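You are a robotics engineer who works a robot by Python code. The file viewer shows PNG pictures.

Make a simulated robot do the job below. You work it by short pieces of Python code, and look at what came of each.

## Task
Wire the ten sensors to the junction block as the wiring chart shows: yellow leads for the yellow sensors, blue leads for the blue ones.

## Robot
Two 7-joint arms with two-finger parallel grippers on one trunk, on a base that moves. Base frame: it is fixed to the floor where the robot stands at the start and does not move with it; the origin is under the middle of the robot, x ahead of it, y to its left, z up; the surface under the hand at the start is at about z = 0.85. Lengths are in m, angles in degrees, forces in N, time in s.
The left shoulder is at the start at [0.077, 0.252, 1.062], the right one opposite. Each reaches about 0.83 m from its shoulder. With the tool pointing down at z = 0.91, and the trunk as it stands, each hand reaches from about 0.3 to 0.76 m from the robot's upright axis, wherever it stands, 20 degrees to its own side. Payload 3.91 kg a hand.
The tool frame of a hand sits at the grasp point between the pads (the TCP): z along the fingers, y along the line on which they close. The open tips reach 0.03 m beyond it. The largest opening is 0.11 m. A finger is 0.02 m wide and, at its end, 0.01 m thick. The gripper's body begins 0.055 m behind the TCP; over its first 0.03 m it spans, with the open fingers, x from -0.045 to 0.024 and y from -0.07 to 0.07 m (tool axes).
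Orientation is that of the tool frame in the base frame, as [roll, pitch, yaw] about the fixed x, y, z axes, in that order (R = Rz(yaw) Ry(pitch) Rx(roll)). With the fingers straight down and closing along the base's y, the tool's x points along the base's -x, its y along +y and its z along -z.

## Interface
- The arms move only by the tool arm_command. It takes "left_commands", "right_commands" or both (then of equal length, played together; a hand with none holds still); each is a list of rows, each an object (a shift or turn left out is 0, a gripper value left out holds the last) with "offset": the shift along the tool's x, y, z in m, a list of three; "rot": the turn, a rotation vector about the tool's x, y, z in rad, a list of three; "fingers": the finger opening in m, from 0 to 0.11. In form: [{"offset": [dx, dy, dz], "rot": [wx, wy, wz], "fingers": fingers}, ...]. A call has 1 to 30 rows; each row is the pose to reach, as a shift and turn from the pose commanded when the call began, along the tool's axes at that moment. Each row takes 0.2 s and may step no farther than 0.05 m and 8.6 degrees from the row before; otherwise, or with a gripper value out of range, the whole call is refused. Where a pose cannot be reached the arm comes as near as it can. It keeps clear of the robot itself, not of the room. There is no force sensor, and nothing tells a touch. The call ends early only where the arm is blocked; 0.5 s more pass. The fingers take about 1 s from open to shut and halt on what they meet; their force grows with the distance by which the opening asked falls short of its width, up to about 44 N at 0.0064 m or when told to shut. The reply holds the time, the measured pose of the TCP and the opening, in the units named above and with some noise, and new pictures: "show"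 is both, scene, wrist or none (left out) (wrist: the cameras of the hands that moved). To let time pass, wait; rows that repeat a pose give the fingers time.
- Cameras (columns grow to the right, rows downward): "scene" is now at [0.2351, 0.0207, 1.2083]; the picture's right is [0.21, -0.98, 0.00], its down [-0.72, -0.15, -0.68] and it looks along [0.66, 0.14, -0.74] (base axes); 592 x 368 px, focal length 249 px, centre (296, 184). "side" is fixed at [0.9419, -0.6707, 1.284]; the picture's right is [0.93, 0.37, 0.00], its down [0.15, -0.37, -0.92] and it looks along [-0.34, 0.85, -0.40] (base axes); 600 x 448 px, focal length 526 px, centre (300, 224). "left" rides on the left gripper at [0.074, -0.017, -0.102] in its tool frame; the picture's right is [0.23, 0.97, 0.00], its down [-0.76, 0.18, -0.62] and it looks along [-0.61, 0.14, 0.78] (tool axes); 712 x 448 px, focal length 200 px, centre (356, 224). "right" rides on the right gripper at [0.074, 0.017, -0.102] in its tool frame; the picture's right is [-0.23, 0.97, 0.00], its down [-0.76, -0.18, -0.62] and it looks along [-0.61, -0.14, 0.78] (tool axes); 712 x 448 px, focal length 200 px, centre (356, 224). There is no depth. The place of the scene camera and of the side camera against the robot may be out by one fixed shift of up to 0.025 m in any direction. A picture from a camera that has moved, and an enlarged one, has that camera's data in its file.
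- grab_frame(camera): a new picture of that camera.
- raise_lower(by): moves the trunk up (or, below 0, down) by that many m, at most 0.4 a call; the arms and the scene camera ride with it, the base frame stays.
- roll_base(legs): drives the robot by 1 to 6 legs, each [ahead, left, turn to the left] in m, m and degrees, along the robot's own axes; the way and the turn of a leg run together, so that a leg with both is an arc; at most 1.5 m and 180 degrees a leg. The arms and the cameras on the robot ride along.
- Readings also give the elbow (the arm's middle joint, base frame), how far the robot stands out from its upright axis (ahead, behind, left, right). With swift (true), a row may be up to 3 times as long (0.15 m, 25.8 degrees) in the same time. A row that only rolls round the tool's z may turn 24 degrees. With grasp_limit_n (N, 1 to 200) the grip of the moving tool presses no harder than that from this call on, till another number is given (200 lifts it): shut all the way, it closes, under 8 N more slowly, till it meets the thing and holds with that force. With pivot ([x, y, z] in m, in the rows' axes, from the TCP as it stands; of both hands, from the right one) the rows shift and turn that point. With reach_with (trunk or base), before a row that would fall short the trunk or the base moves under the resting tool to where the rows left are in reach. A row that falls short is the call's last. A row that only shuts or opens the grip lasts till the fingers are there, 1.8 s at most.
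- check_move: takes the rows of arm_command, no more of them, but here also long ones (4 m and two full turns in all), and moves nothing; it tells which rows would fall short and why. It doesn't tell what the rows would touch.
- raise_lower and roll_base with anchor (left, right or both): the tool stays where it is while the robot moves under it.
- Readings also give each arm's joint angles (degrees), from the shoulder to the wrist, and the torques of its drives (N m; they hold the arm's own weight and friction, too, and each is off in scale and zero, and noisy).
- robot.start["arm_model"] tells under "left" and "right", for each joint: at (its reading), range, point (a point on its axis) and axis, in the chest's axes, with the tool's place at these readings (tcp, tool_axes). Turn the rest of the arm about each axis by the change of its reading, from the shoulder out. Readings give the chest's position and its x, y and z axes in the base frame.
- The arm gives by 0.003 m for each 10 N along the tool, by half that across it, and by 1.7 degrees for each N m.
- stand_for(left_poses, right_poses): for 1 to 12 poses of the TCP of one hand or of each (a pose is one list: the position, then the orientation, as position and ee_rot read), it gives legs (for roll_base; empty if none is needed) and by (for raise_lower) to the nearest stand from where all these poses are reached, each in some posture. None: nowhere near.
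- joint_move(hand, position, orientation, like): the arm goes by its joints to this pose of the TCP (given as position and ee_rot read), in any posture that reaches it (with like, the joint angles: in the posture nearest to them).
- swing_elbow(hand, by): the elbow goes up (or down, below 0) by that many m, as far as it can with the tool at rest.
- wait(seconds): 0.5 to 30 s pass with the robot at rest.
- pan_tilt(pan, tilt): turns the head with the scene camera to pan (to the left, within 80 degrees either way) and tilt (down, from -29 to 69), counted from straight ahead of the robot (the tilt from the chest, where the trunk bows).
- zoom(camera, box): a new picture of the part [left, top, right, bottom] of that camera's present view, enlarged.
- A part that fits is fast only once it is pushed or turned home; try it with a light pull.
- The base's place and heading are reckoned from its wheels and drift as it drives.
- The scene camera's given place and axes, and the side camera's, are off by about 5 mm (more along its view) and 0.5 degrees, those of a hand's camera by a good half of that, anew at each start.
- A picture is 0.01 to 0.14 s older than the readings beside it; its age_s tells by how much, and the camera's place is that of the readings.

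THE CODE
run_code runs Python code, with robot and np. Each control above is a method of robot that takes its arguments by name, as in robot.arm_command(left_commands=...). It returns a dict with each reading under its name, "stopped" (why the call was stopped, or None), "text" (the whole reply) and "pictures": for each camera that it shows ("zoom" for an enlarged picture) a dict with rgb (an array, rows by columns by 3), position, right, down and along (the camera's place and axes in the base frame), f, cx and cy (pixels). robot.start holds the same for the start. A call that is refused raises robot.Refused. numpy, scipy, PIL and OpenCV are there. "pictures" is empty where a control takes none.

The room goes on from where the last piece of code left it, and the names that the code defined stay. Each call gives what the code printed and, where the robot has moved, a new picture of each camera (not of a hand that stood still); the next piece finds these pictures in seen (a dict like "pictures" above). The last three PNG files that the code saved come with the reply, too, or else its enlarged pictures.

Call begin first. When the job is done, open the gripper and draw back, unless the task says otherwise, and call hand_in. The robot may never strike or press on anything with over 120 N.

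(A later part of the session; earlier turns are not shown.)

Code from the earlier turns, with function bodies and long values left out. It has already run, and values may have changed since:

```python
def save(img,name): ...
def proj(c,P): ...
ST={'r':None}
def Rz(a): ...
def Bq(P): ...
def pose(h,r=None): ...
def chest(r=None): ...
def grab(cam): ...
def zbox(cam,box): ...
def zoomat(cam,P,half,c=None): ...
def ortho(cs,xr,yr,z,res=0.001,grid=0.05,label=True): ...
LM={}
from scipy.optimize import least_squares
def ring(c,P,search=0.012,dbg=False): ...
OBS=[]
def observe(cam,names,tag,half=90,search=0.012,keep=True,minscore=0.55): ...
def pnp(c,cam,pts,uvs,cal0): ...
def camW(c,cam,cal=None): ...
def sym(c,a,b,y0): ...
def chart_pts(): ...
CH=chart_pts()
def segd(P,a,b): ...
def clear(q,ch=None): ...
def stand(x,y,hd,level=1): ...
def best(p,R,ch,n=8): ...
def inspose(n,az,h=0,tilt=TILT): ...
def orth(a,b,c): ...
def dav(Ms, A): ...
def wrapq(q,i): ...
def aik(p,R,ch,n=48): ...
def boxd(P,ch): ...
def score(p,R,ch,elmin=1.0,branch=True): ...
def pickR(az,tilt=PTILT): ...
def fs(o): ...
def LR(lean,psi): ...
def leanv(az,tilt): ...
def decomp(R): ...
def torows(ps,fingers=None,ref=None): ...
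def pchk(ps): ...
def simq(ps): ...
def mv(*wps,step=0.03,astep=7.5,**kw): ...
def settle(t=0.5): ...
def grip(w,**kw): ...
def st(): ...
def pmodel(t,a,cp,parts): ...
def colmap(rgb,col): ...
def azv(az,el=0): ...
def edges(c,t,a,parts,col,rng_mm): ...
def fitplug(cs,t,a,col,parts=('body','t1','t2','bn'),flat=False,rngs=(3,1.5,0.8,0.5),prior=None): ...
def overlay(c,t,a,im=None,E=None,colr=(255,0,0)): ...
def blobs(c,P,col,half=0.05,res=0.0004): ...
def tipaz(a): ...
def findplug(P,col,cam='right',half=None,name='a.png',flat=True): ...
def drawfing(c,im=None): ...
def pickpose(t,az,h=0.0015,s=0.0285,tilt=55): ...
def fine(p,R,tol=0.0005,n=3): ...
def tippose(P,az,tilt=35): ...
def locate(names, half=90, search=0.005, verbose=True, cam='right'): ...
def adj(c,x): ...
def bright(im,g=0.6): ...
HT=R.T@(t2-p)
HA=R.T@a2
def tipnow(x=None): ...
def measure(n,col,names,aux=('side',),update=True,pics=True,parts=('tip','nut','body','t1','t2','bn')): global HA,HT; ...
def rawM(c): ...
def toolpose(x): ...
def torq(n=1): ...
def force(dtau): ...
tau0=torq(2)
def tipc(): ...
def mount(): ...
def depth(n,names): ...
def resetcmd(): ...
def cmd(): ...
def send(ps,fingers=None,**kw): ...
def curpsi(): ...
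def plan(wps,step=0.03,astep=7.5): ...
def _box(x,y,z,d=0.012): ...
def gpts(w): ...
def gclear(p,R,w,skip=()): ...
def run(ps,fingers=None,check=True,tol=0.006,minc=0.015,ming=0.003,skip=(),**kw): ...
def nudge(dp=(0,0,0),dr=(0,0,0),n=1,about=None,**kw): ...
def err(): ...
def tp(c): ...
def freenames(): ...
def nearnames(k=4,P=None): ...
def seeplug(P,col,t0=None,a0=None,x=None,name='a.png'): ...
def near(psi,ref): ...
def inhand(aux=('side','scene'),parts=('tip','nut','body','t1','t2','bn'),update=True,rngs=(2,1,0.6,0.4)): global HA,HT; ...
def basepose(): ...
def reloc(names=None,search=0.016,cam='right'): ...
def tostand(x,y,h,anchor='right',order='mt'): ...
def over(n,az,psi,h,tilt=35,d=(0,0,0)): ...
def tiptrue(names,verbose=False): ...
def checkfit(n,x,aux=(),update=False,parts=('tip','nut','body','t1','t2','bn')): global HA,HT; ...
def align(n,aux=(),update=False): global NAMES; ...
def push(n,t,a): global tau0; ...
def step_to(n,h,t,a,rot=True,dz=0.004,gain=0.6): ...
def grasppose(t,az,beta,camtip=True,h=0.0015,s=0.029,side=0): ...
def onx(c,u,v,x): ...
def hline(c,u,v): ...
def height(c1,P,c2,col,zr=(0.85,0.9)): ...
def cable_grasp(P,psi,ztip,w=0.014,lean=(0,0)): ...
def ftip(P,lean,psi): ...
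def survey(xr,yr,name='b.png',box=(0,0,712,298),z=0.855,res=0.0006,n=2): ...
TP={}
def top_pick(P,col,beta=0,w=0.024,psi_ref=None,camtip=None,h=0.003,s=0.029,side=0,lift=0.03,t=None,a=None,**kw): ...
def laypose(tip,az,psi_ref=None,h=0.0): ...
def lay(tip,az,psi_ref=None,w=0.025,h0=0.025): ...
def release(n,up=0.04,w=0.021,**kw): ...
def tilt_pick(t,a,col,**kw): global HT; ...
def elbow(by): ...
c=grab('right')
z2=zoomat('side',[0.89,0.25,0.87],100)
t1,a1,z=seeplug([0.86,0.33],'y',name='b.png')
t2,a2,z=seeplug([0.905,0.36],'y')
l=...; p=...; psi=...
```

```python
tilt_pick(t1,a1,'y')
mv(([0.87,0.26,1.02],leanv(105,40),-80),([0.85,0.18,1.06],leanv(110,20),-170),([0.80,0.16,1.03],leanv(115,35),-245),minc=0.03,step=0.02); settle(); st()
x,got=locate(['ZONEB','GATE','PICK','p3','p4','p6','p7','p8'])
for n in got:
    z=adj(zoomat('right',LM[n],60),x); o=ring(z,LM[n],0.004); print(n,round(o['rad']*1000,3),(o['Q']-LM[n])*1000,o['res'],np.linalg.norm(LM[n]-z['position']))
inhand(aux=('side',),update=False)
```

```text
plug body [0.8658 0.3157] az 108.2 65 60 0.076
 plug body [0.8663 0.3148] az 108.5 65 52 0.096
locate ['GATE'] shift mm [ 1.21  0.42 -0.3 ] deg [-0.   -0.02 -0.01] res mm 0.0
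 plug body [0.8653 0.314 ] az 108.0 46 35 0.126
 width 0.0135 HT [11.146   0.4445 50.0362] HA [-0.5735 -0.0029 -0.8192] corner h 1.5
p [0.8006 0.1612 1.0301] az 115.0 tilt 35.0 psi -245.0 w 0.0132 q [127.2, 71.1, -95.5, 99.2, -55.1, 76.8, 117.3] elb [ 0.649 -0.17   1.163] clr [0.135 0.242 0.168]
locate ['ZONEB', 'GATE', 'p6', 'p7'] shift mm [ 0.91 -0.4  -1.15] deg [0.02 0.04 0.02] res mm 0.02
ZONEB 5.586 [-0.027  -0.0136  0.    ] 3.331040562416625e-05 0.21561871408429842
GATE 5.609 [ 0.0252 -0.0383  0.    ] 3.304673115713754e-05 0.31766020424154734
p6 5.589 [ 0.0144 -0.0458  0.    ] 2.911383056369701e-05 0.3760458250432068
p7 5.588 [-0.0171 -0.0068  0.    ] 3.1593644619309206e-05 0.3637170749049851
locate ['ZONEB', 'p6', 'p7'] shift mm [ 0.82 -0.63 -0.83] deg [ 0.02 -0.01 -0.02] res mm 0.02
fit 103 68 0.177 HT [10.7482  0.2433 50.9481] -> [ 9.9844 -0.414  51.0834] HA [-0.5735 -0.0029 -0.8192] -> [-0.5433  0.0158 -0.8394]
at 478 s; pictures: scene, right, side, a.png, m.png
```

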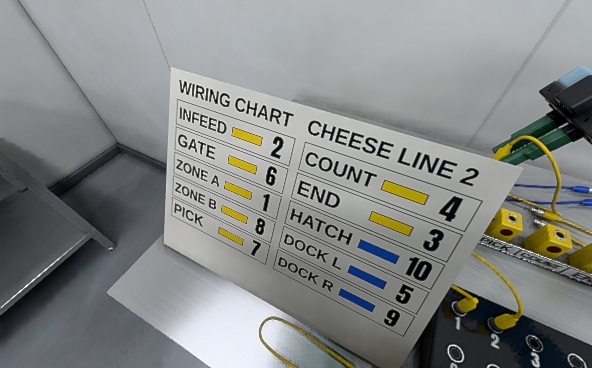

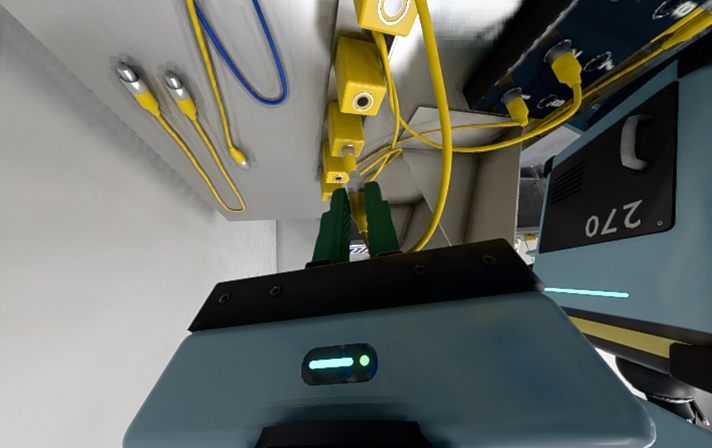

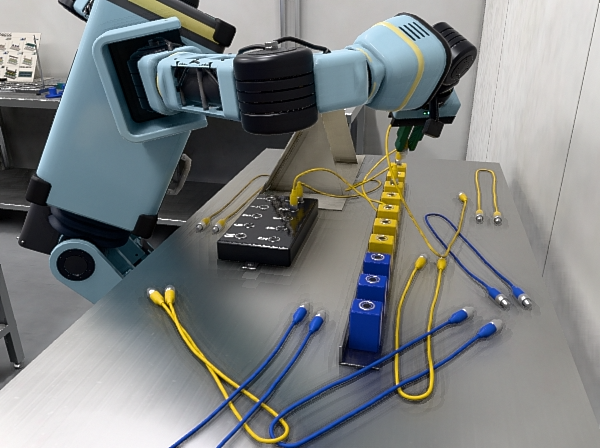

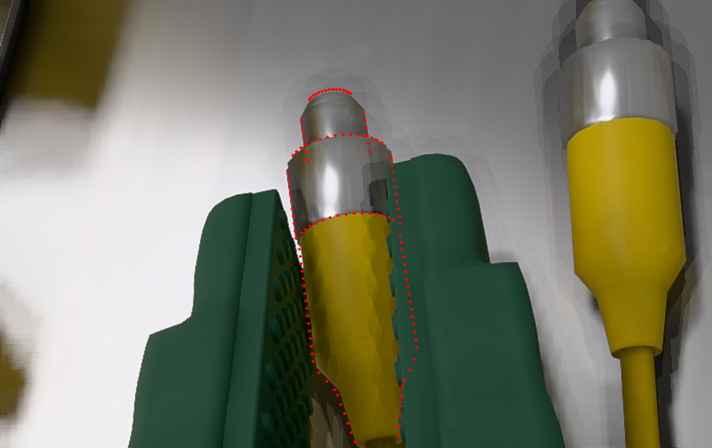

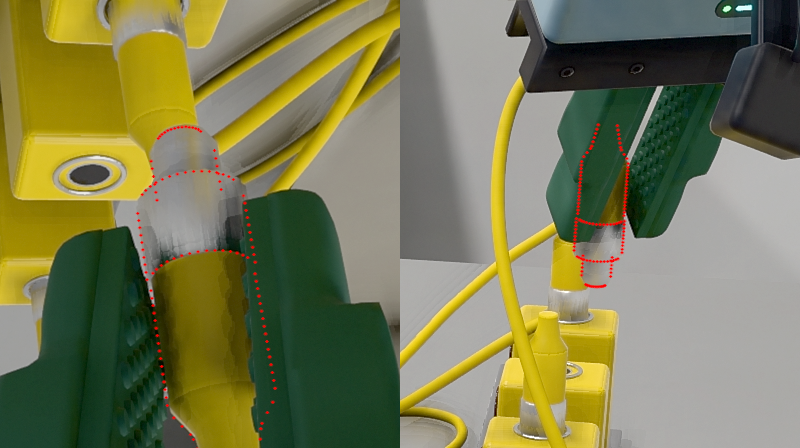

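```python
def locate(names,half=80,search=0.005,verbose=True,cam='right'):
    n0=len(OBS); res=observe(cam,names,'tmp',half=half,search=search); ob=OBS[n0:]; del OBS[n0:]
    if not ob: return np.zeros(6),[]
    cs_=[camW(o['raw'],cam) for o in ob]
    def f(x):
        e=[(proj(adj(c,x),LM[o['n']])-o['uv'])/c['f']*((LM[o['n']]-c['position'])@c['along'])/5e-5 for c,o in zip(cs_,ob)]
        r=[(res[o['n']]['rad']*(c['position'][2]+x[2]-LM[o['n']][2])/(c['position'][2]-LM[o['n']][2])-0.00559)/2e-5 for c,o in zip(cs_,ob)]
        return np.r_[np.ravel(e),r,x/np.array([1.5e-3,1.5e-3,8e-4]+[1.2e-3]*3)]
    s=least_squares(f,np.zeros(6),x_scale=1e-3,loss='soft_l1',f_scale=2)
    if verbose: print('locate',[o['n'] for o in ob],'shift mm',(s.x[:3]*1000).round(2),'deg',np.degrees(s.x[3:]).round(2),'res',np.abs(s.fun[:-6]).max().round(1))
    return s.x,[o['n'] for o in ob]
mv(over('GATE',130,-230,0.09,d=(0.03,-0.02,0)),over('GATE',130,-230,0.05),minc=0.03,step=0.02)
mv(over('GATE',130,-230,0.018),minc=0.03,step=0.012); st()
t,a=align('GATE',aux=('side',),update=True); print(HT,HA)
```

```text
p [0.789  0.2945 0.9765] az 130.0 tilt 35.0 psi -230.0 w 0.0132 q [119.2, 49.0, -95.5, 88.6, -55.6, 72.4, 110.1] elb [ 0.708 -0.056  1.148] clr [0.125 0.217 0.155]
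locate ['GATE'] shift mm [ 0.64  0.28 -0.56] deg [ 0. -0. -0.] res 0.3
 fit 79 49 0.154 change mm [ 0.09  0.09 -0.04] tip-socket [ 0.05  0.53 16.97] lean [-0.2 -0. ]
 at [0.22 1.12 9.57] [-0.2  0. ] ['GATE']
 at [0.53 0.24 4.01] [-0.2 -0. ] ['GATE']
 fit 75 53 0.141 change mm [ 0.78 -0.52  0.3 ] tip-socket [ 1.31 -0.28  4.3 ] lean [-1.  0.]
[0.0108 0.0001 0.051 ] [-0.573   0.0028 -0.8195]
at 484 s; pictures: scene, right, side, m.png
```

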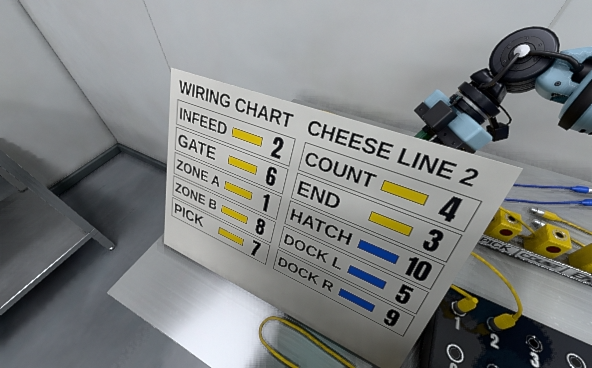

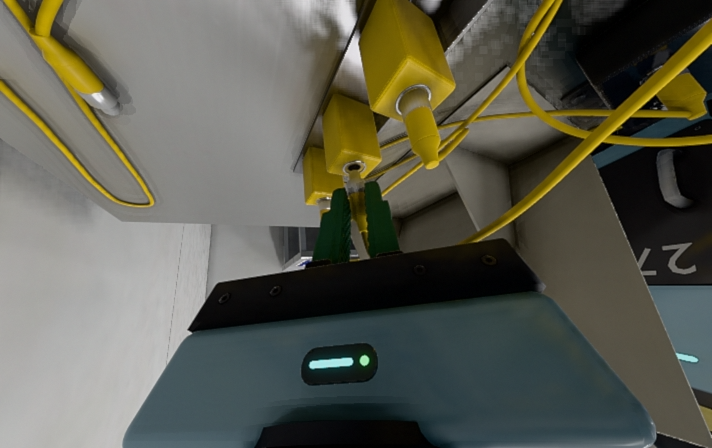

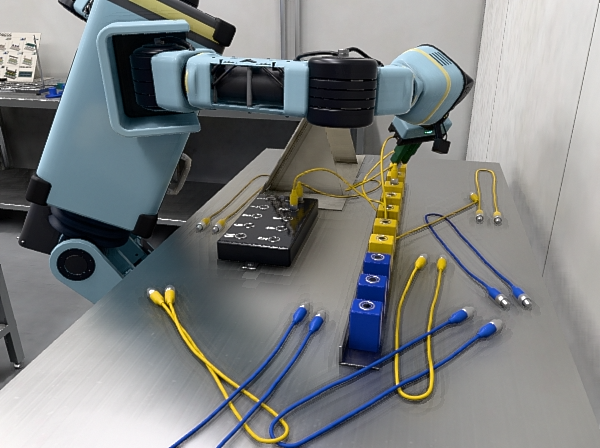

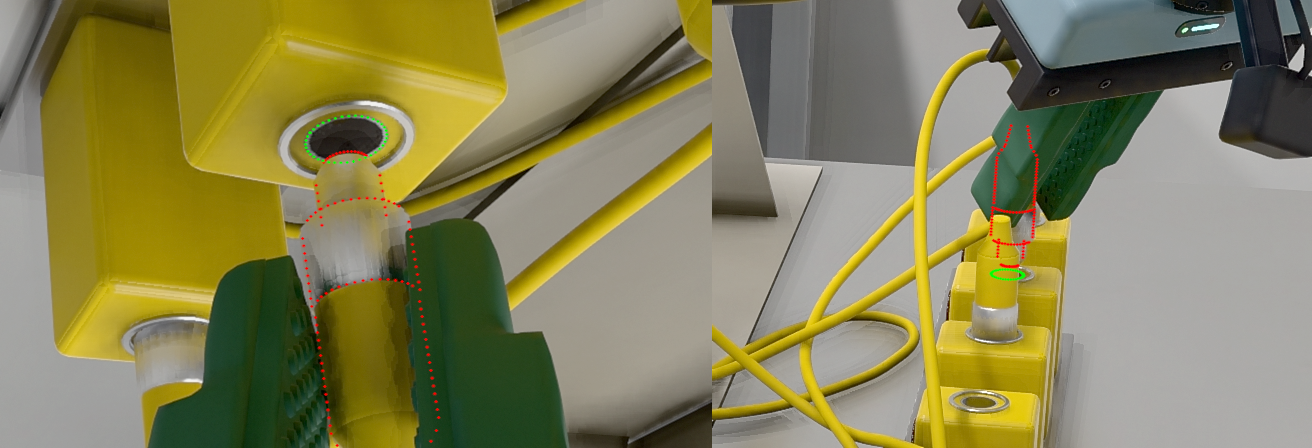

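```python
def noisytip():
    p,R=toolpose(np.zeros(6)); p2,R2=pose('right'); return (p+R@HT+p2+R2@HT)/2
def push(n,t,a):
    global tau0
    tau0=torq(2); names=[k for k in NAMES if k!=n]; off=(t-noisytip())*0.6
    def dep():
        if names:
            t_,a_,x,got=tiptrue(names)
            if got: return (t_-LM[n])*1000,len(got)
        return (noisytip()+off-LM[n])*1000,0
    step_to(n,-0.002,t,a,rot=False,dz=0.002); nudge([0,0,-0.005],n=3); F=force(torq()-tau0); d,k=dep(); hc=-7
    print(' enter',d.round(2),'F',F.round(1),k)
    if d[2]>-1.8: nudge([0,0,0.011],n=3); raise RuntimeError('did not enter')
    while True:
        nudge([0,0,-0.0042],n=3); hc-=4.2; F=force(torq()-tau0); d,k=dep()
        print(' cmd %.1f'%hc,d.round(2),'F',F.round(1),k)
        if d[2]<(-9.0 if k else -8.3) and d[2]-hc>7.5: break
        if d[2]-hc>16 or F[2]>32: nudge([0,0,(d[2]-hc)/1000],n=3); raise RuntimeError('does not go home')
    dh=d[2]; nudge([0,0,(-9.8-hc)/1000+0.0025],n=4); F=force(torq()-tau0); d,k=dep()
    print(' pull',d.round(2),'F',F.round(1))
    nudge([0,0,-0.0033])
    if d[2]>dh+(0.8 if k>1 else 1.6): raise RuntimeError('came up in the pull')
    settle(); save(bright(zoomat('right',LM[n]+[0,0,0.01],60)['rgb'],0.7),'m.png')
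t,a,x,got=tiptrue(['GATE'])
push('GATE',t,a); release('GATE',up=0.06,minc=0.03)
mv(([0.87,0.22,1.08],leanv(110,20),-160),([0.91,0.22,1.02],leanv(90,25),-80),minc=0.03,fingers=0.024); settle(); st()
survey((0.66,1.06),(-0.02,0.52),z=0.855)
```

```text
enter [-0.89  0.11 -4.01] F [-0.8  1.   7.1] 0
 cmd -11.2 [-0.69  0.34 -6.16] F [-0.6  0.3 11.4] 0
 cmd -15.4 [-0.71  0.39 -9.93] F [-1.1  0.5 10.6] 0
 cmd -19.6 [-1.38 -0.2  -9.77] F [-1.5 -2.3 18.1] 0
 pull [-0.82  0.1  -9.38] F [-0.4  0.6 -5. ]
p [0.91   0.2209 1.0189] az 90.0 tilt 25.0 psi -80.0 w 0.0243 q [116.8, 53.4, -81.4, 78.9, -76.1, 78.7, -48.2] elb [ 0.702 -0.083  1.15 ] clr [0.179 0.226 0.084]
at 503 s; pictures: scene, right, side, m.png, b.png
```

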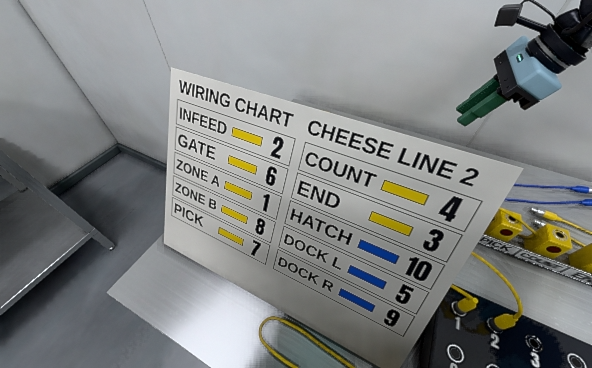

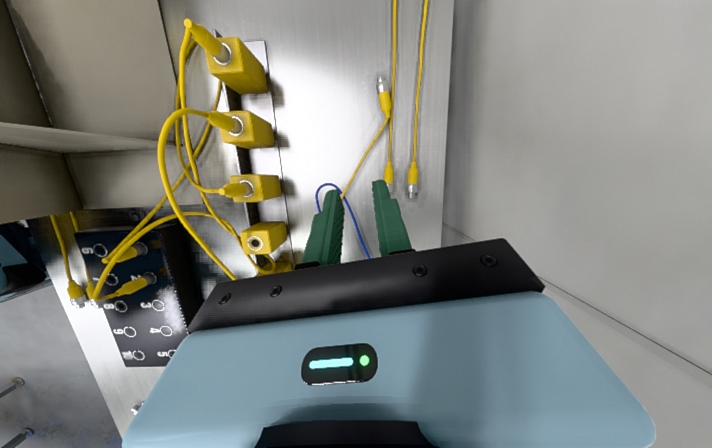

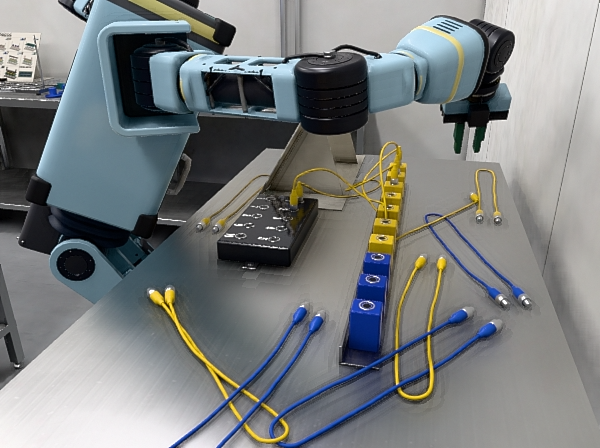

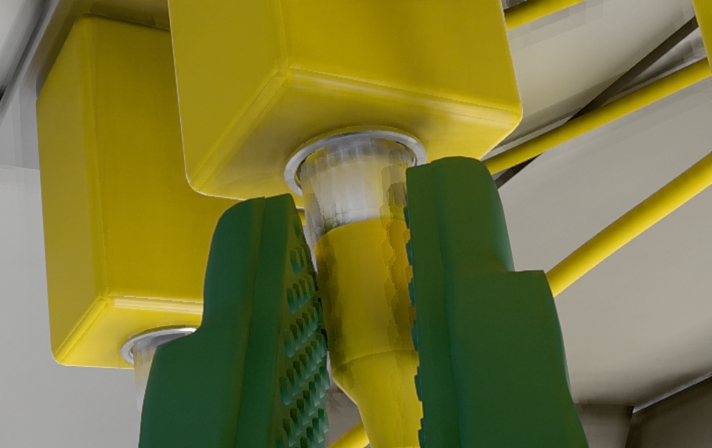

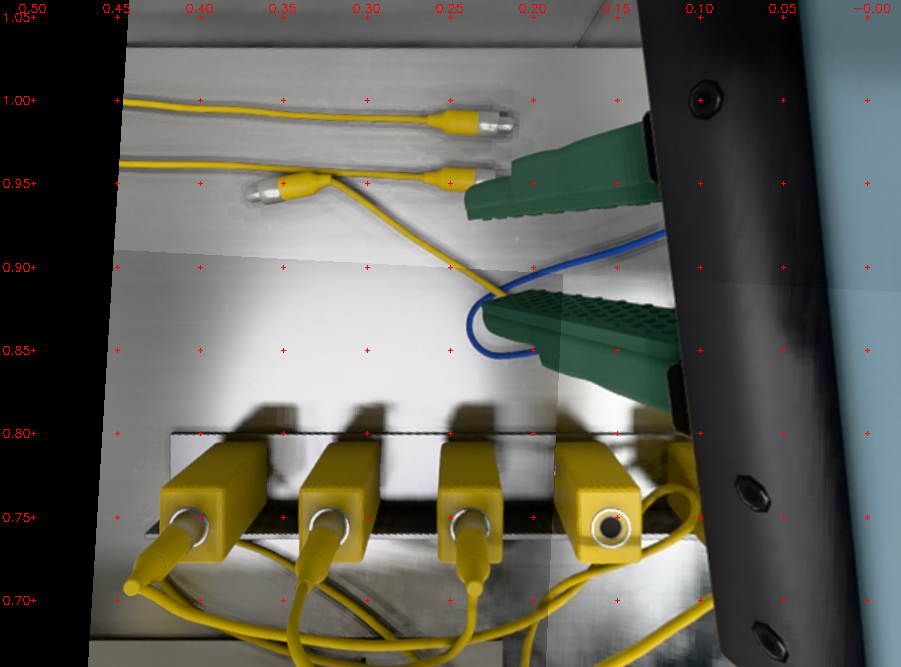

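```python
top_pick([0.949,0.342],'y',beta=28,w=0.022,h=0.0028,s=0.018,camtip=True,minc=0.03)
t,a=lay([0.885,0.355],95)
t,a,z=seeplug(t+a*0.03,'y')
tilt_pick(t,a,'y')
mv(([0.87,0.27,1.02],leanv(90,45),-90),([0.84,0.22,1.2],leanv(75,55),-100),minc=0.03,step=0.015); settle(); st()
z2=zbox('side',[280,60,520,260]); save(z2['rgb'],'b.png')
```

```text
plug body [0.9495 0.3413] az 110.1 38 13 0.398
Traceback (most recent call last):
  File "code74", line 1, in <module>
    top_pick([0.949,0.342],'y',beta=28,w=0.022,h=0.0028,s=0.018,camtip=True,minc=0.03)
    ~~~~~~~~^^^^^^^^^^^^^^^^^^^^^^^^^^^^^^^^^^^^^^^^^^^^^^^^^^^^^^^^^^^^^^^^^^^^^^^^^^
  File "code56", line 3, in top_pick
    if t is None: t,a,z=seeplug(P,col)
                        ~~~~~~~^^^^^^^
  File "code38", line 25, in seeplug
    if info['inl']<22: raise RuntimeError('poor plug fit')
                       ^^^^^^^^^^^^^^^^^^^^^^^^^^^^^^^^^^^
RuntimeError: poor plug fit
at 503 s; pictures: a.png
```

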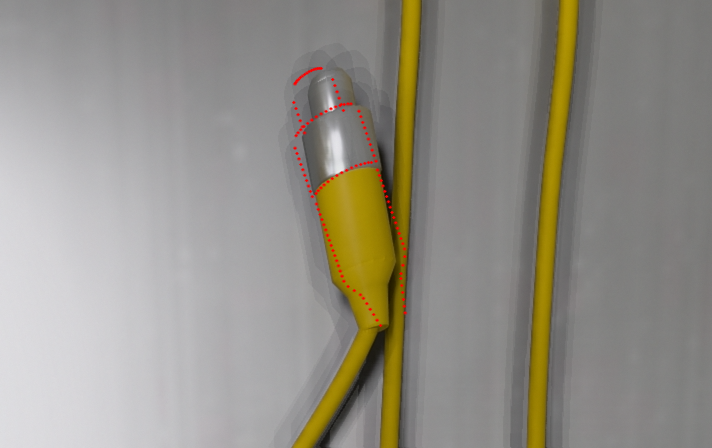

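```python
def seeplug(P,col,t0=None,a0=None,x=None,name='a.png'):
    P=np.array([P[0],P[1],0.8573]); c=grab('right')
    z=zoomat('right',P,max(60,c['f']*(0.07 if t0 is None else 0.05)/((P-c['position'])@c['along'])),c)
    if x is not None: z=adj(z,x)
    if t0 is None:
        b=blobs(z,P,col)
        if not b: save(z['rgb'],name); raise RuntimeError('no plug')
        t0,a0=b[0][:2]
    out=[]
    for da,rg in [(0,(3,1.5,0.8,0.5)),(0,(1.5,0.8,0.5)),(7,(2,1,0.5)),(-7,(2,1,0.5)),(180,(3,1.5,0.8,0.5))]:
        a1=Rz(da)@a0; t1=t0+a0*0.031-a1*0.031
        try: out.append(fitplug([z],t1,a1,col,flat=True,rngs=rg))
        except Exception: continue
        if out[-1][2]['inl']>=42: break
    t,a,info=max(out,key=lambda o:o[2]['inl']); save(overlay(z,t,a),name)
    print(' plug body',(t+a*0.031)[:2],'az %.1f'%tipaz(a),info['n'],info['inl'],info['med'])
    if info['inl']<22: raise RuntimeError('poor plug fit')
    return t,a,z
t,a,z=seeplug([0.949,0.342],'y',np.array([0.942,0.371,0.8573]),-azv(102))
top_pick(None,'y',beta=28,w=0.022,h=0.0028,s=0.018,camtip=True,minc=0.03,t=t,a=a)
t,a=lay([0.885,0.355],95)
t,a,z=seeplug(t+a*0.03,'y')
tilt_pick(t,a,'y')
mv(([0.87,0.27,1.02],leanv(90,45),-90),([0.84,0.22,1.2],leanv(75,55),-100),minc=0.03,step=0.015); settle(); st()
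z2=zbox('side',[280,60,520,260]); save(z2['rgb'],'b.png')
```

```text
plug body [0.9485 0.3407] az 100.4 50 41 0.05
 plug body [0.9468 0.3427] az 100.2 62 51 0.056
 plug body [0.9481 0.3424] az 100.7 60 54 0.07
 width 0.0131 psi -79.26655279927122
Traceback (most recent call last):
  File "code75", line 22, in <module>
    t,a,z=seeplug(t+a*0.03,'y')
          ~~~~~~~^^^^^^^^^^^^^^
  File "code75", line 7, in seeplug
    if not b: save(z['rgb'],name); raise RuntimeError('no plug')
                                   ^^^^^^^^^^^^^^^^^^^^^^^^^^^^^
RuntimeError: no plug
at 515 s; pictures: scene, right, side, a.png
```

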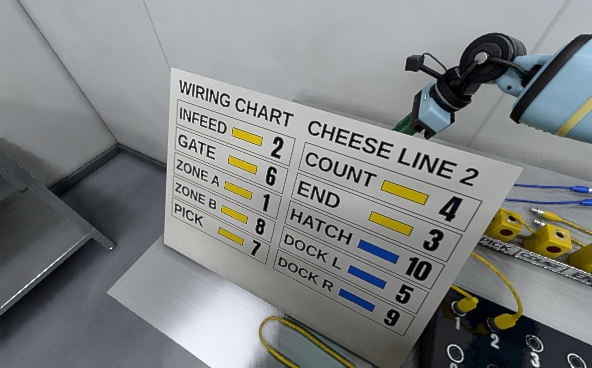

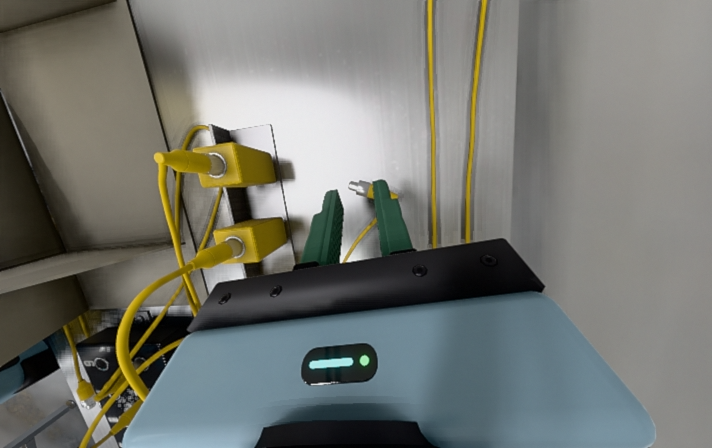

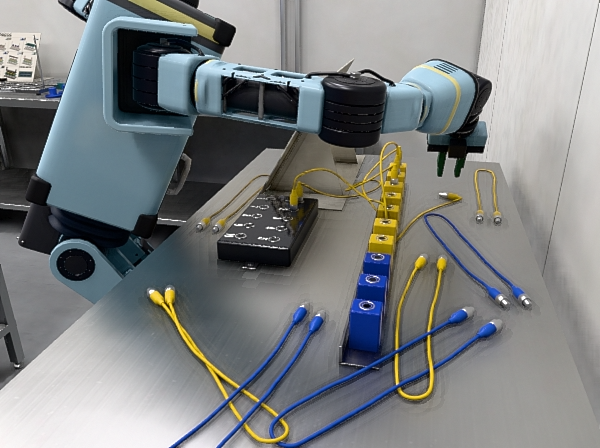

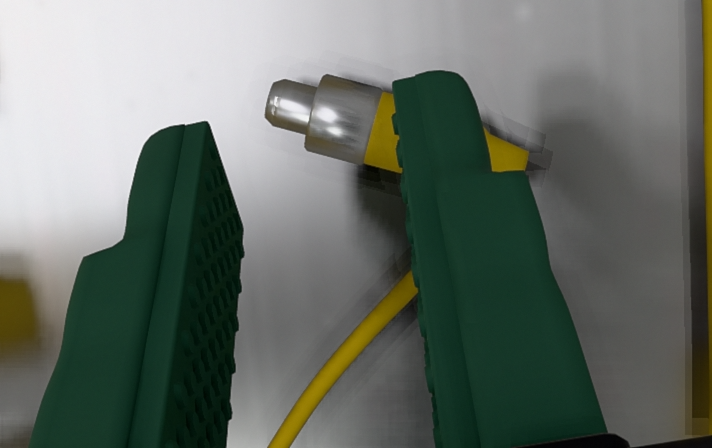

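```python
mv(([0.89,0.345,0.96],leanv(70,20),-20),minc=0.03); settle(); st()
t,a,z=seeplug([0.90,0.355],'y')
p,l,psi=grasppose(t,tipaz(a),0,True,0.003,0.029,-15); print(fs(score(p,LR(l,psi),chest())),gclear(p,LR(l,psi),0.024))
```

```text
p [0.8895 0.3449 0.9601] az 70.0 tilt 20.0 psi -20.0 w 0.0254 q [115.9, 37.0, -88.6, 77.9, -90.3, 70.9, -92.2] elb [0.721 0.014 1.134] clr [0.108 0.216 0.122]
 plug body [0.9012 0.3391] az -20.9 32 30 0.056
code44:10: RuntimeWarning: Mean of empty slice.
  k=np.abs(Q[:,2]+zc-0.8573)<0.0004; m_=Q[k].mean(0)
numpy/_core/_methods.py:136: RuntimeWarning: invalid value encountered in divide
  ret = um.true_divide(
Traceback (most recent call last):
  File "code76", line 3, in <module>
    p,l,psi=grasppose(t,tipaz(a),0,True,0.003,0.029,-15); print(fs(score(p,LR(l,psi),chest())),gclear(p,LR(l,psi),0.024))
                                                                   ~~~~~^^^^^^^^^^^^^^^^^^^^^
  File "code26", line 42, in score
    Q,E,w=aik(p,R,ch)
          ~~~^^^^^^^^
  File "code26", line 27, in aik
    Rs=Rot.from_rotvec(np.outer(np.linspace(0,2*np.pi,n,endpoint=False),u))*Ra
       ~~~~~~~~~~~~~~~~~~~~~~~~~~~~~~~~~~~~~~~~~~~~~~~~~~~~~~~~~~~~~~~~~~~~^~~
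ValueError: Found zero norm quaternions in `quat`.
at 518 s; pictures: scene, right, side, a.png
```

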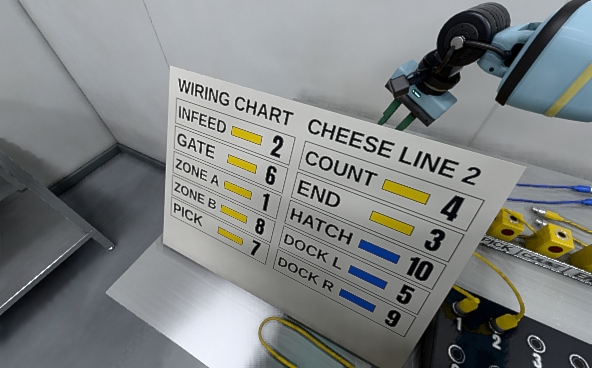

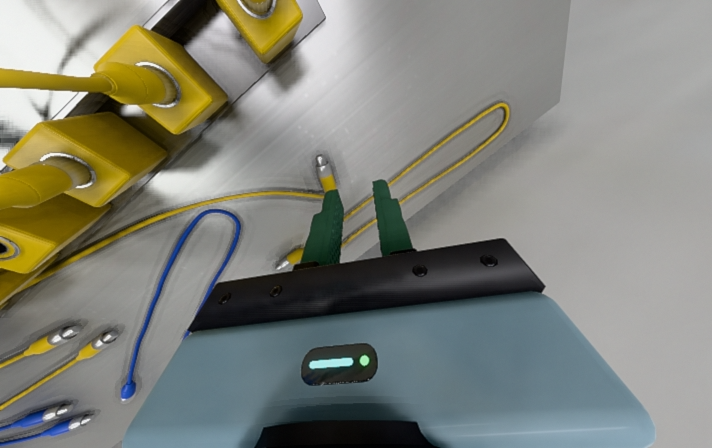

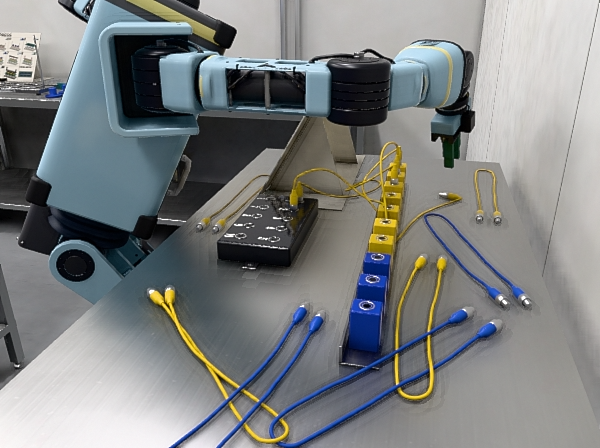

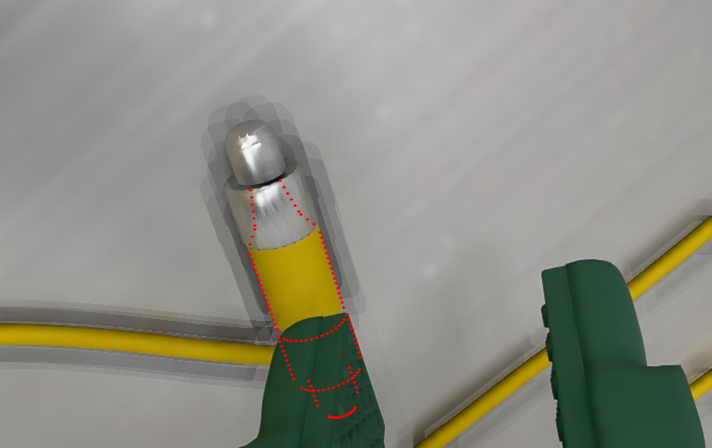

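```python
a=-azv(159); t=np.array([0.903,0.339,0.8573])-a*0.031
top_pick(None,'y',beta=0,w=0.024,h=0.0035,s=0.024,camtip=True,minc=0.03,t=t,a=a)
TP['l']=np.zeros(2)
print(pchk(plan([laypose([0.895,0.40],97)])))
t,a=lay([0.895,0.40],97)
mv((cmd()[0]+[0,-0.02,0.02],leanv(97,30),-83),minc=0.03); settle()
t,a,z=seeplug(t+a*0.03,'y',t,a); st()
```

```text
plug body [0.9011 0.3392] az 159.2 61 59 0.121
 plug body [0.9004 0.341 ] az 159.3 58 54 0.071
 width 0.0134 psi -20.744391622312804
every row is in reach
 plug body [0.8979 0.367 ] az 97.7 65 60 0.064
p [0.8978 0.3538 0.9553] az 97.0 tilt 30.0 psi -83.0 w 0.025 q [110.5, 36.3, -81.8, 68.2, -77.0, 69.2, -42.1] elb [0.721 0.013 1.11 ] clr [0.121 0.192 0.091]
at 532 s; pictures: scene, right, side, a.png
```

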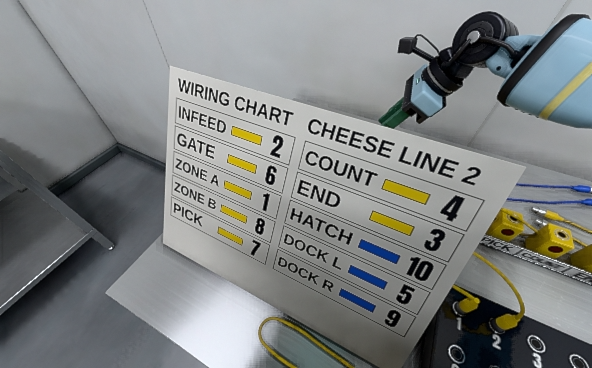

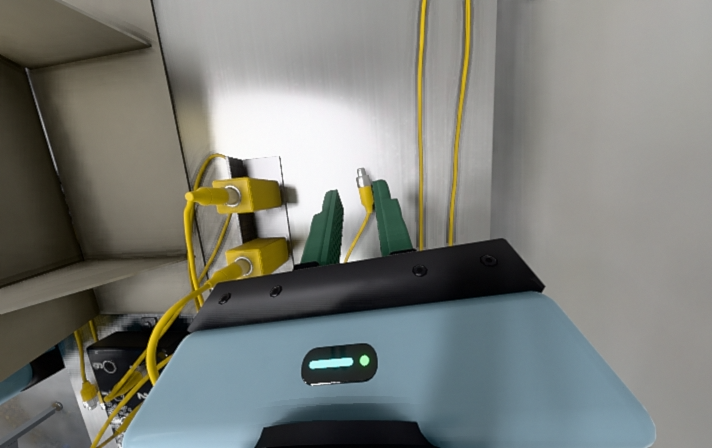

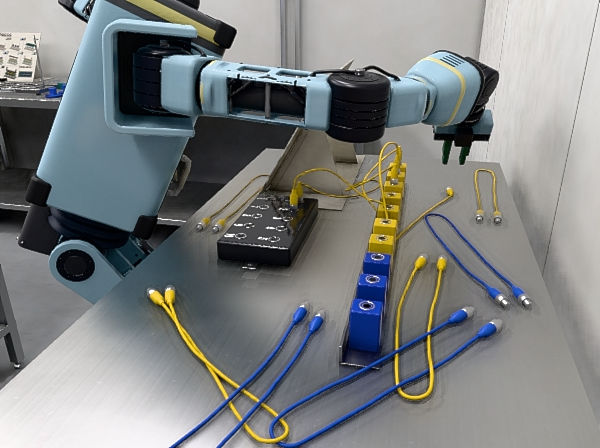

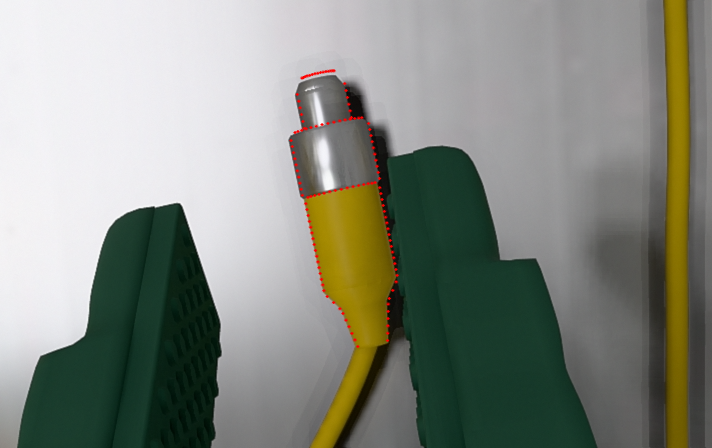

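```python
tilt_pick(t,a,'y')
mv(([0.88,0.28,1.04],leanv(90,45),-90),([0.84,0.2,1.25],leanv(70,55),-95),([0.76,0.18,1.38],leanv(50,70),-90),minc=0.03,step=0.015); settle(); st()
z2=zbox('side',[280,60,520,260]); save(z2['rgb'],'b.png')
```

```text
plug body [0.8975 0.368 ] az 97.8 65 61 0.041
 plug body [0.8964 0.3678] az 97.3 65 53 0.069
 plug body [0.898  0.3666] az 95.9 42 33 0.102
 width 0.0134 HT [11.6694  0.9466 50.5521] HA [-0.5736 -0.0058 -0.8191] corner h 1.3
p [0.7605 0.1808 1.3793] az 50.0 tilt 70.0 psi -90.0 w 0.0134 q [138.5, 67.5, -54.2, 114.9, -91.1, 75.5, -8.5] elb [ 0.642 -0.17   1.219] clr [0.213 0.298 0.277]
at 548 s; pictures: scene, right, side, a.png, b.png
```

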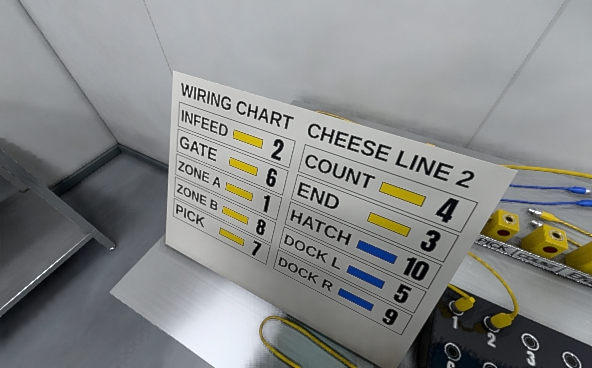

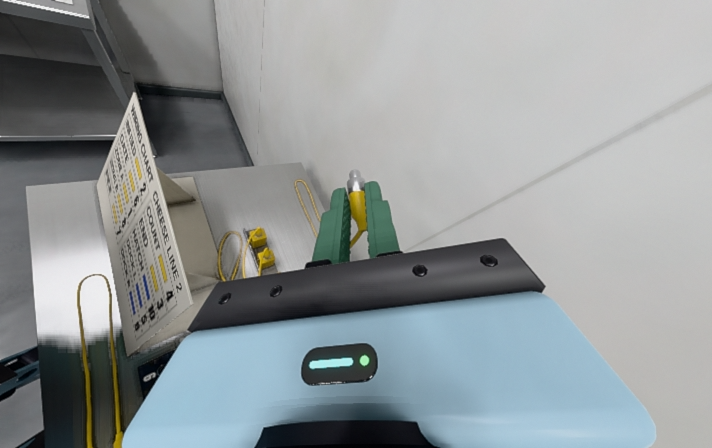

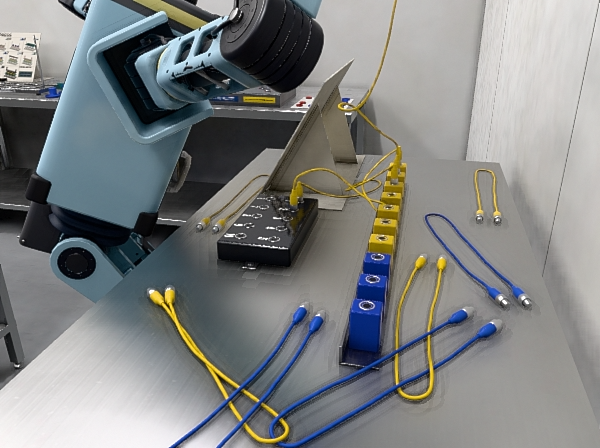

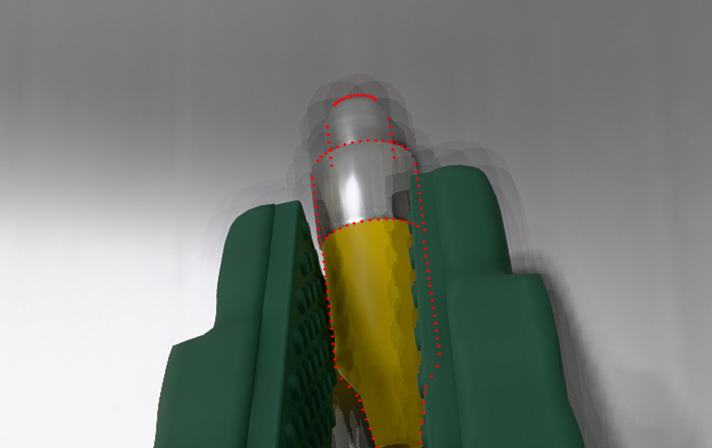

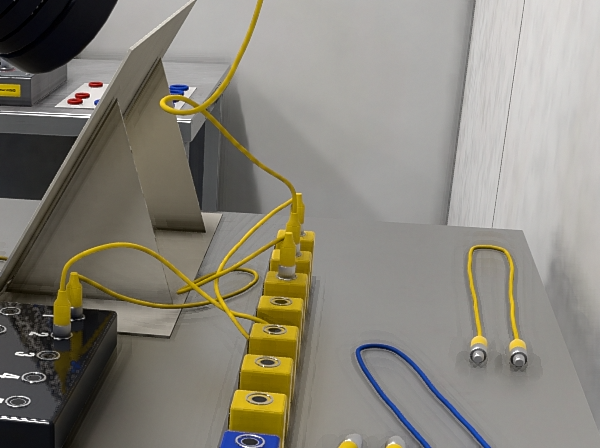

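```python
mv(([0.72,0.14,1.33],leanv(38,65),-80),step=0.015)
tostand(0.05,0.11,0,order='tm'); st()
mv(([0.70,0.13,1.18],leanv(35,45),-30),([0.66,0.13,1.10],leanv(35,35),20),step=0.012); settle(); st(); 
try: reloc()
except RuntimeError as e: print(e)
z2=zbox('side',[220,100,460,290]); save(z2['rgb'],'b.png')
for az in (10,20,30,45,60):
    p,l,psi=over('p6',az,az,-0.01); R=LR(l,psi); o=score(p,R,chest()); print(az,gclear(p,R,0.021),fs(o),np.linalg.norm((p+gpts(0.021)@R.T)[:,None]-CH[None],axis=2).min())
```

```text
base [ 0.045  0.112 -0.298] None
p [0.72   0.1359 1.3301] az 37.9 tilt 65.0 psi -80.1 w 0.0134 q [135.8, 11.1, -70.8, 63.9, -103.0, 56.8, -41.2] elb [ 0.416 -0.181  1.261] clr [0.199 0.341 0.331]
p [0.6603 0.1298 1.0984] az 35.0 tilt 35.0 psi 20.0 w 0.0134 q [128.5, 15.2, -87.5, 82.2, -98.4, 67.8, -129.9] elb [ 0.427 -0.202  1.212] clr [0.063 0.292 0.373]
reloc ['PICK', 'ZONEB', 'COUNT', 'END', 'HATCH', 'DOCKL'] [-0.7  1.2 -0.4] [0.04 0.01 0.63] res 0.04 base [0.044 0.108 0.331]
10 (0.0083, 'block')  1.5 0.03332891836624107
20 (0.0083, 'block')  1.6 0.03580691457372374
30 (0.0083, 'block')  1.5 0.038745478820869886
45 (0.0083, 'block')  1.5 0.03931053846876026
60 (0.0083, 'block')  1.6 0.04187907170163427
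at 566 s; pictures: scene, right, left, side, b.png
```

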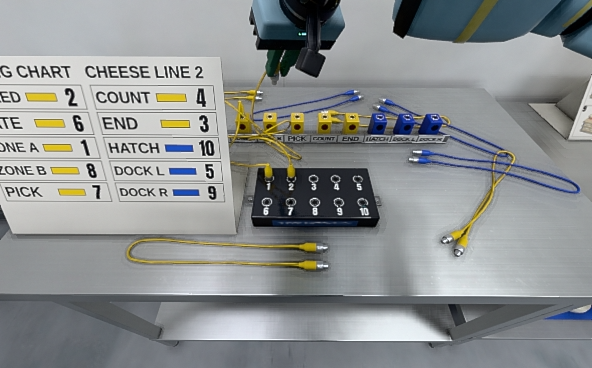

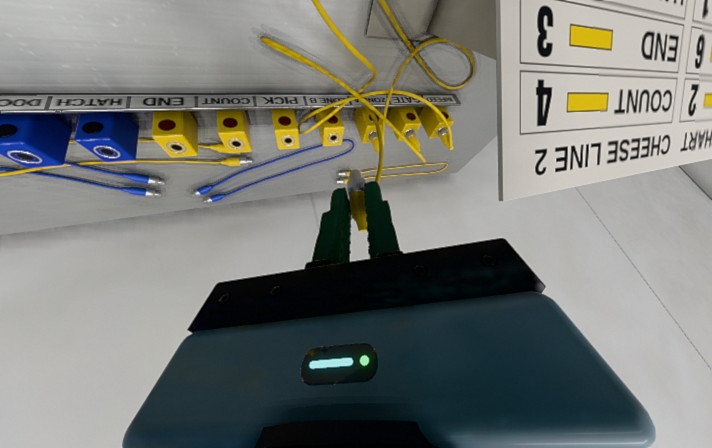

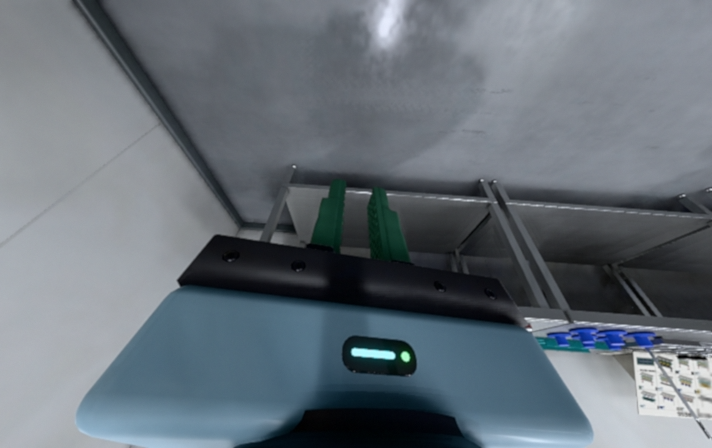

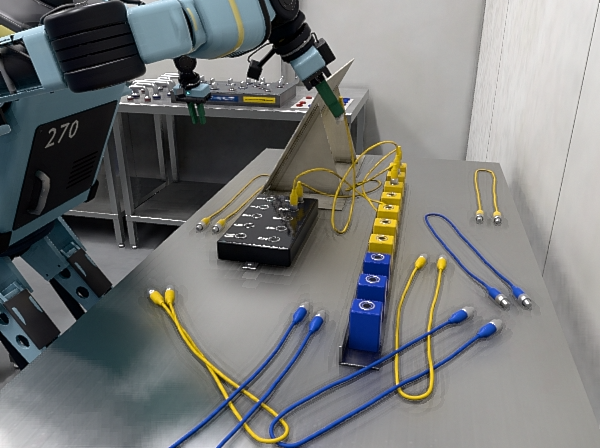

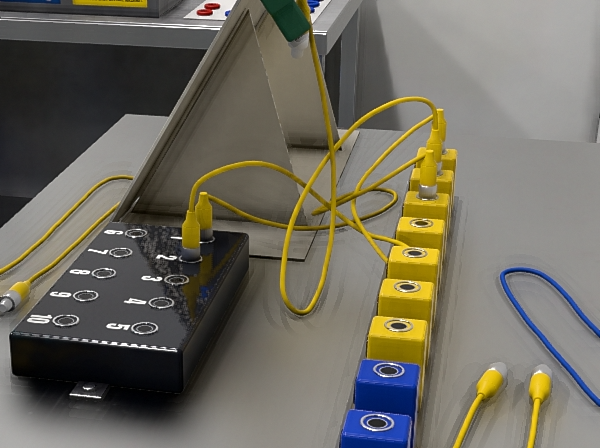

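```python
mv(over('p6',35,35,0.13,d=(0.02,-0.01,0)),over('p6',35,35,0.06),over('p6',35,35,0.018),step=0.012); st()
t,a=align('p6',aux=('side',),update=True); print(HT,HA)
```

```text
p [0.5187 0.1521 0.9526] az 35.0 tilt 35.0 psi 35.0 w 0.0134 q [121.7, 17.4, -100.1, 114.5, -123.0, 66.0, -108.0] elb [ 0.435 -0.217  1.157] clr [0.076 0.204 0.506]
locate ['p6', 'p7', 'p8', 'p3', 'p9', 'p4'] shift mm [ 0.34  0.99 -1.03] deg [-0.01 -0.02 -0.19] res 1.0
 fit 96 74 0.098 change mm [0.02 0.31 0.17] tip-socket [ 0.67  1.12 18.68] lean [-0.4 -1. ]
 at [-0.42  0.07  9.07] [ 0.2 -0.2] ['p6', 'p7', 'p8', 'p3']
 at [-0.23  0.07  2.84] [ 0.2 -0.2] ['p6', 'p7', 'p8', 'p3']
 fit 97 68 0.101 change mm [ 0.24 -0.42  0.06] tip-socket [ 0.   -0.35  2.89] lean [-0.2  0.3]
[0.011  0.0006 0.0514] [-0.5622 -0.0093 -0.8269]
at 575 s; pictures: scene, right, side, m.png
```

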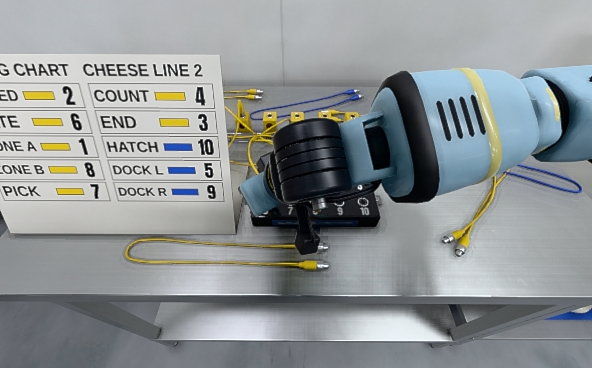

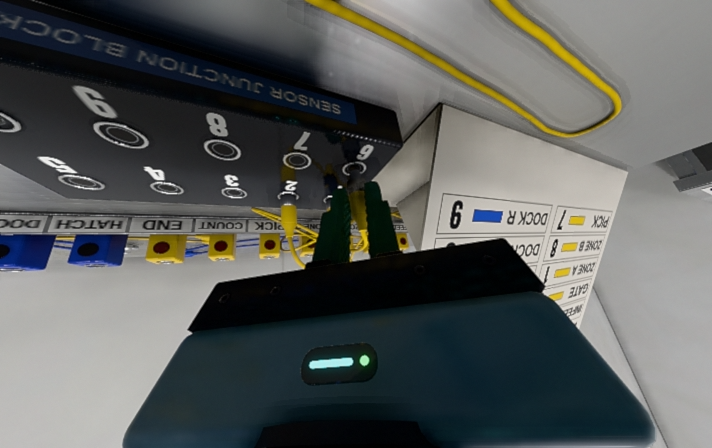

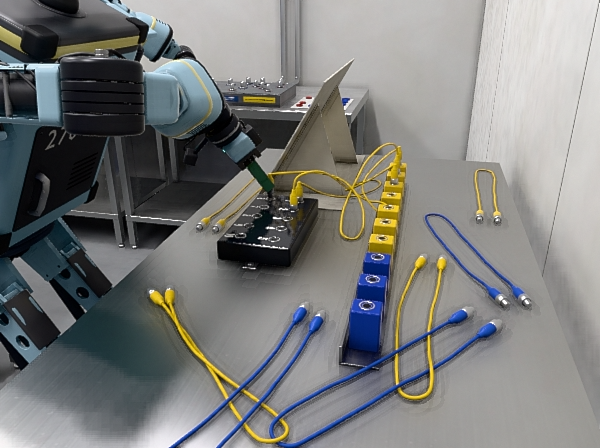

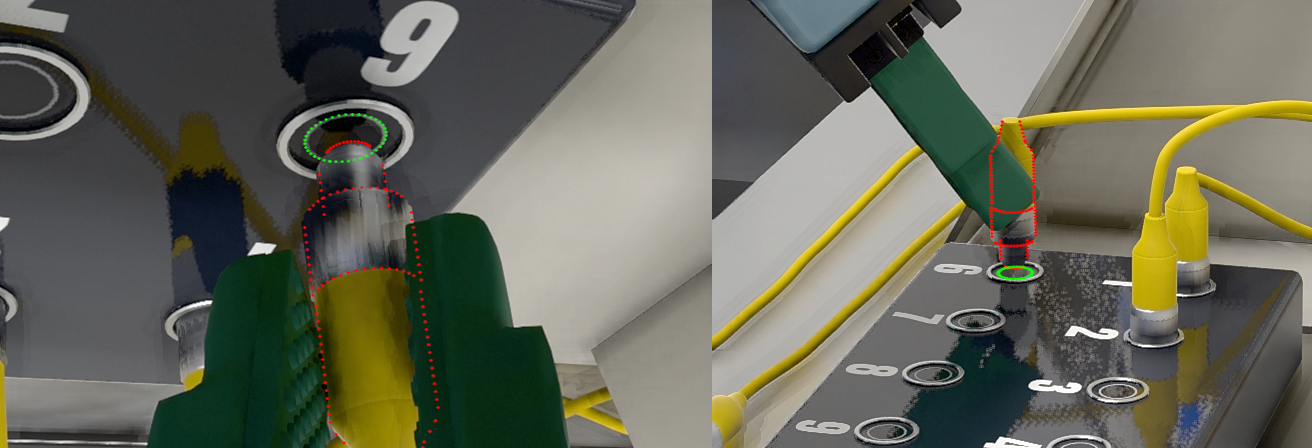

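```python
push('p6',t,a); release('p6',up=0.05)
mv(([0.47,0.07,1.02],leanv(30,12),-20),([0.44,0.06,0.96],[0,0],-88),fingers=0.023); settle(); st()
t,a,z=seeplug([0.425,0.085],'y')
```

```text
enter [ 0.09  0.36 -3.87] F [ 0.1 -1.   6.6] 3
 cmd -11.2 [ 0.02  0.37 -5.44] F [ 0.5 -0.4  9.1] 3
 cmd -15.4 [  0.17   0.33 -10.  ] F [1.1 1.4 9.1] 3
 cmd -19.6 [ 0.15  0.38 -9.97] F [ 0.9 -0.3 15.9] 3
 pull [ 0.01  0.28 -9.83] F [ 1.5  4.5 -6.2]
p [0.4391 0.0591 0.9606] az 0.0 tilt 0.0 psi -88.0 w 0.0233 q [122.6, 23.3, -95.1, 116.3, -85.7, 85.1, 0.6] elb [ 0.424 -0.251  1.175] clr [0.13  0.238 0.56 ]
 plug body [0.4223 0.0801] az -91.3 61 56 0.103
at 592 s; pictures: scene, right, side, m.png, a.png
```

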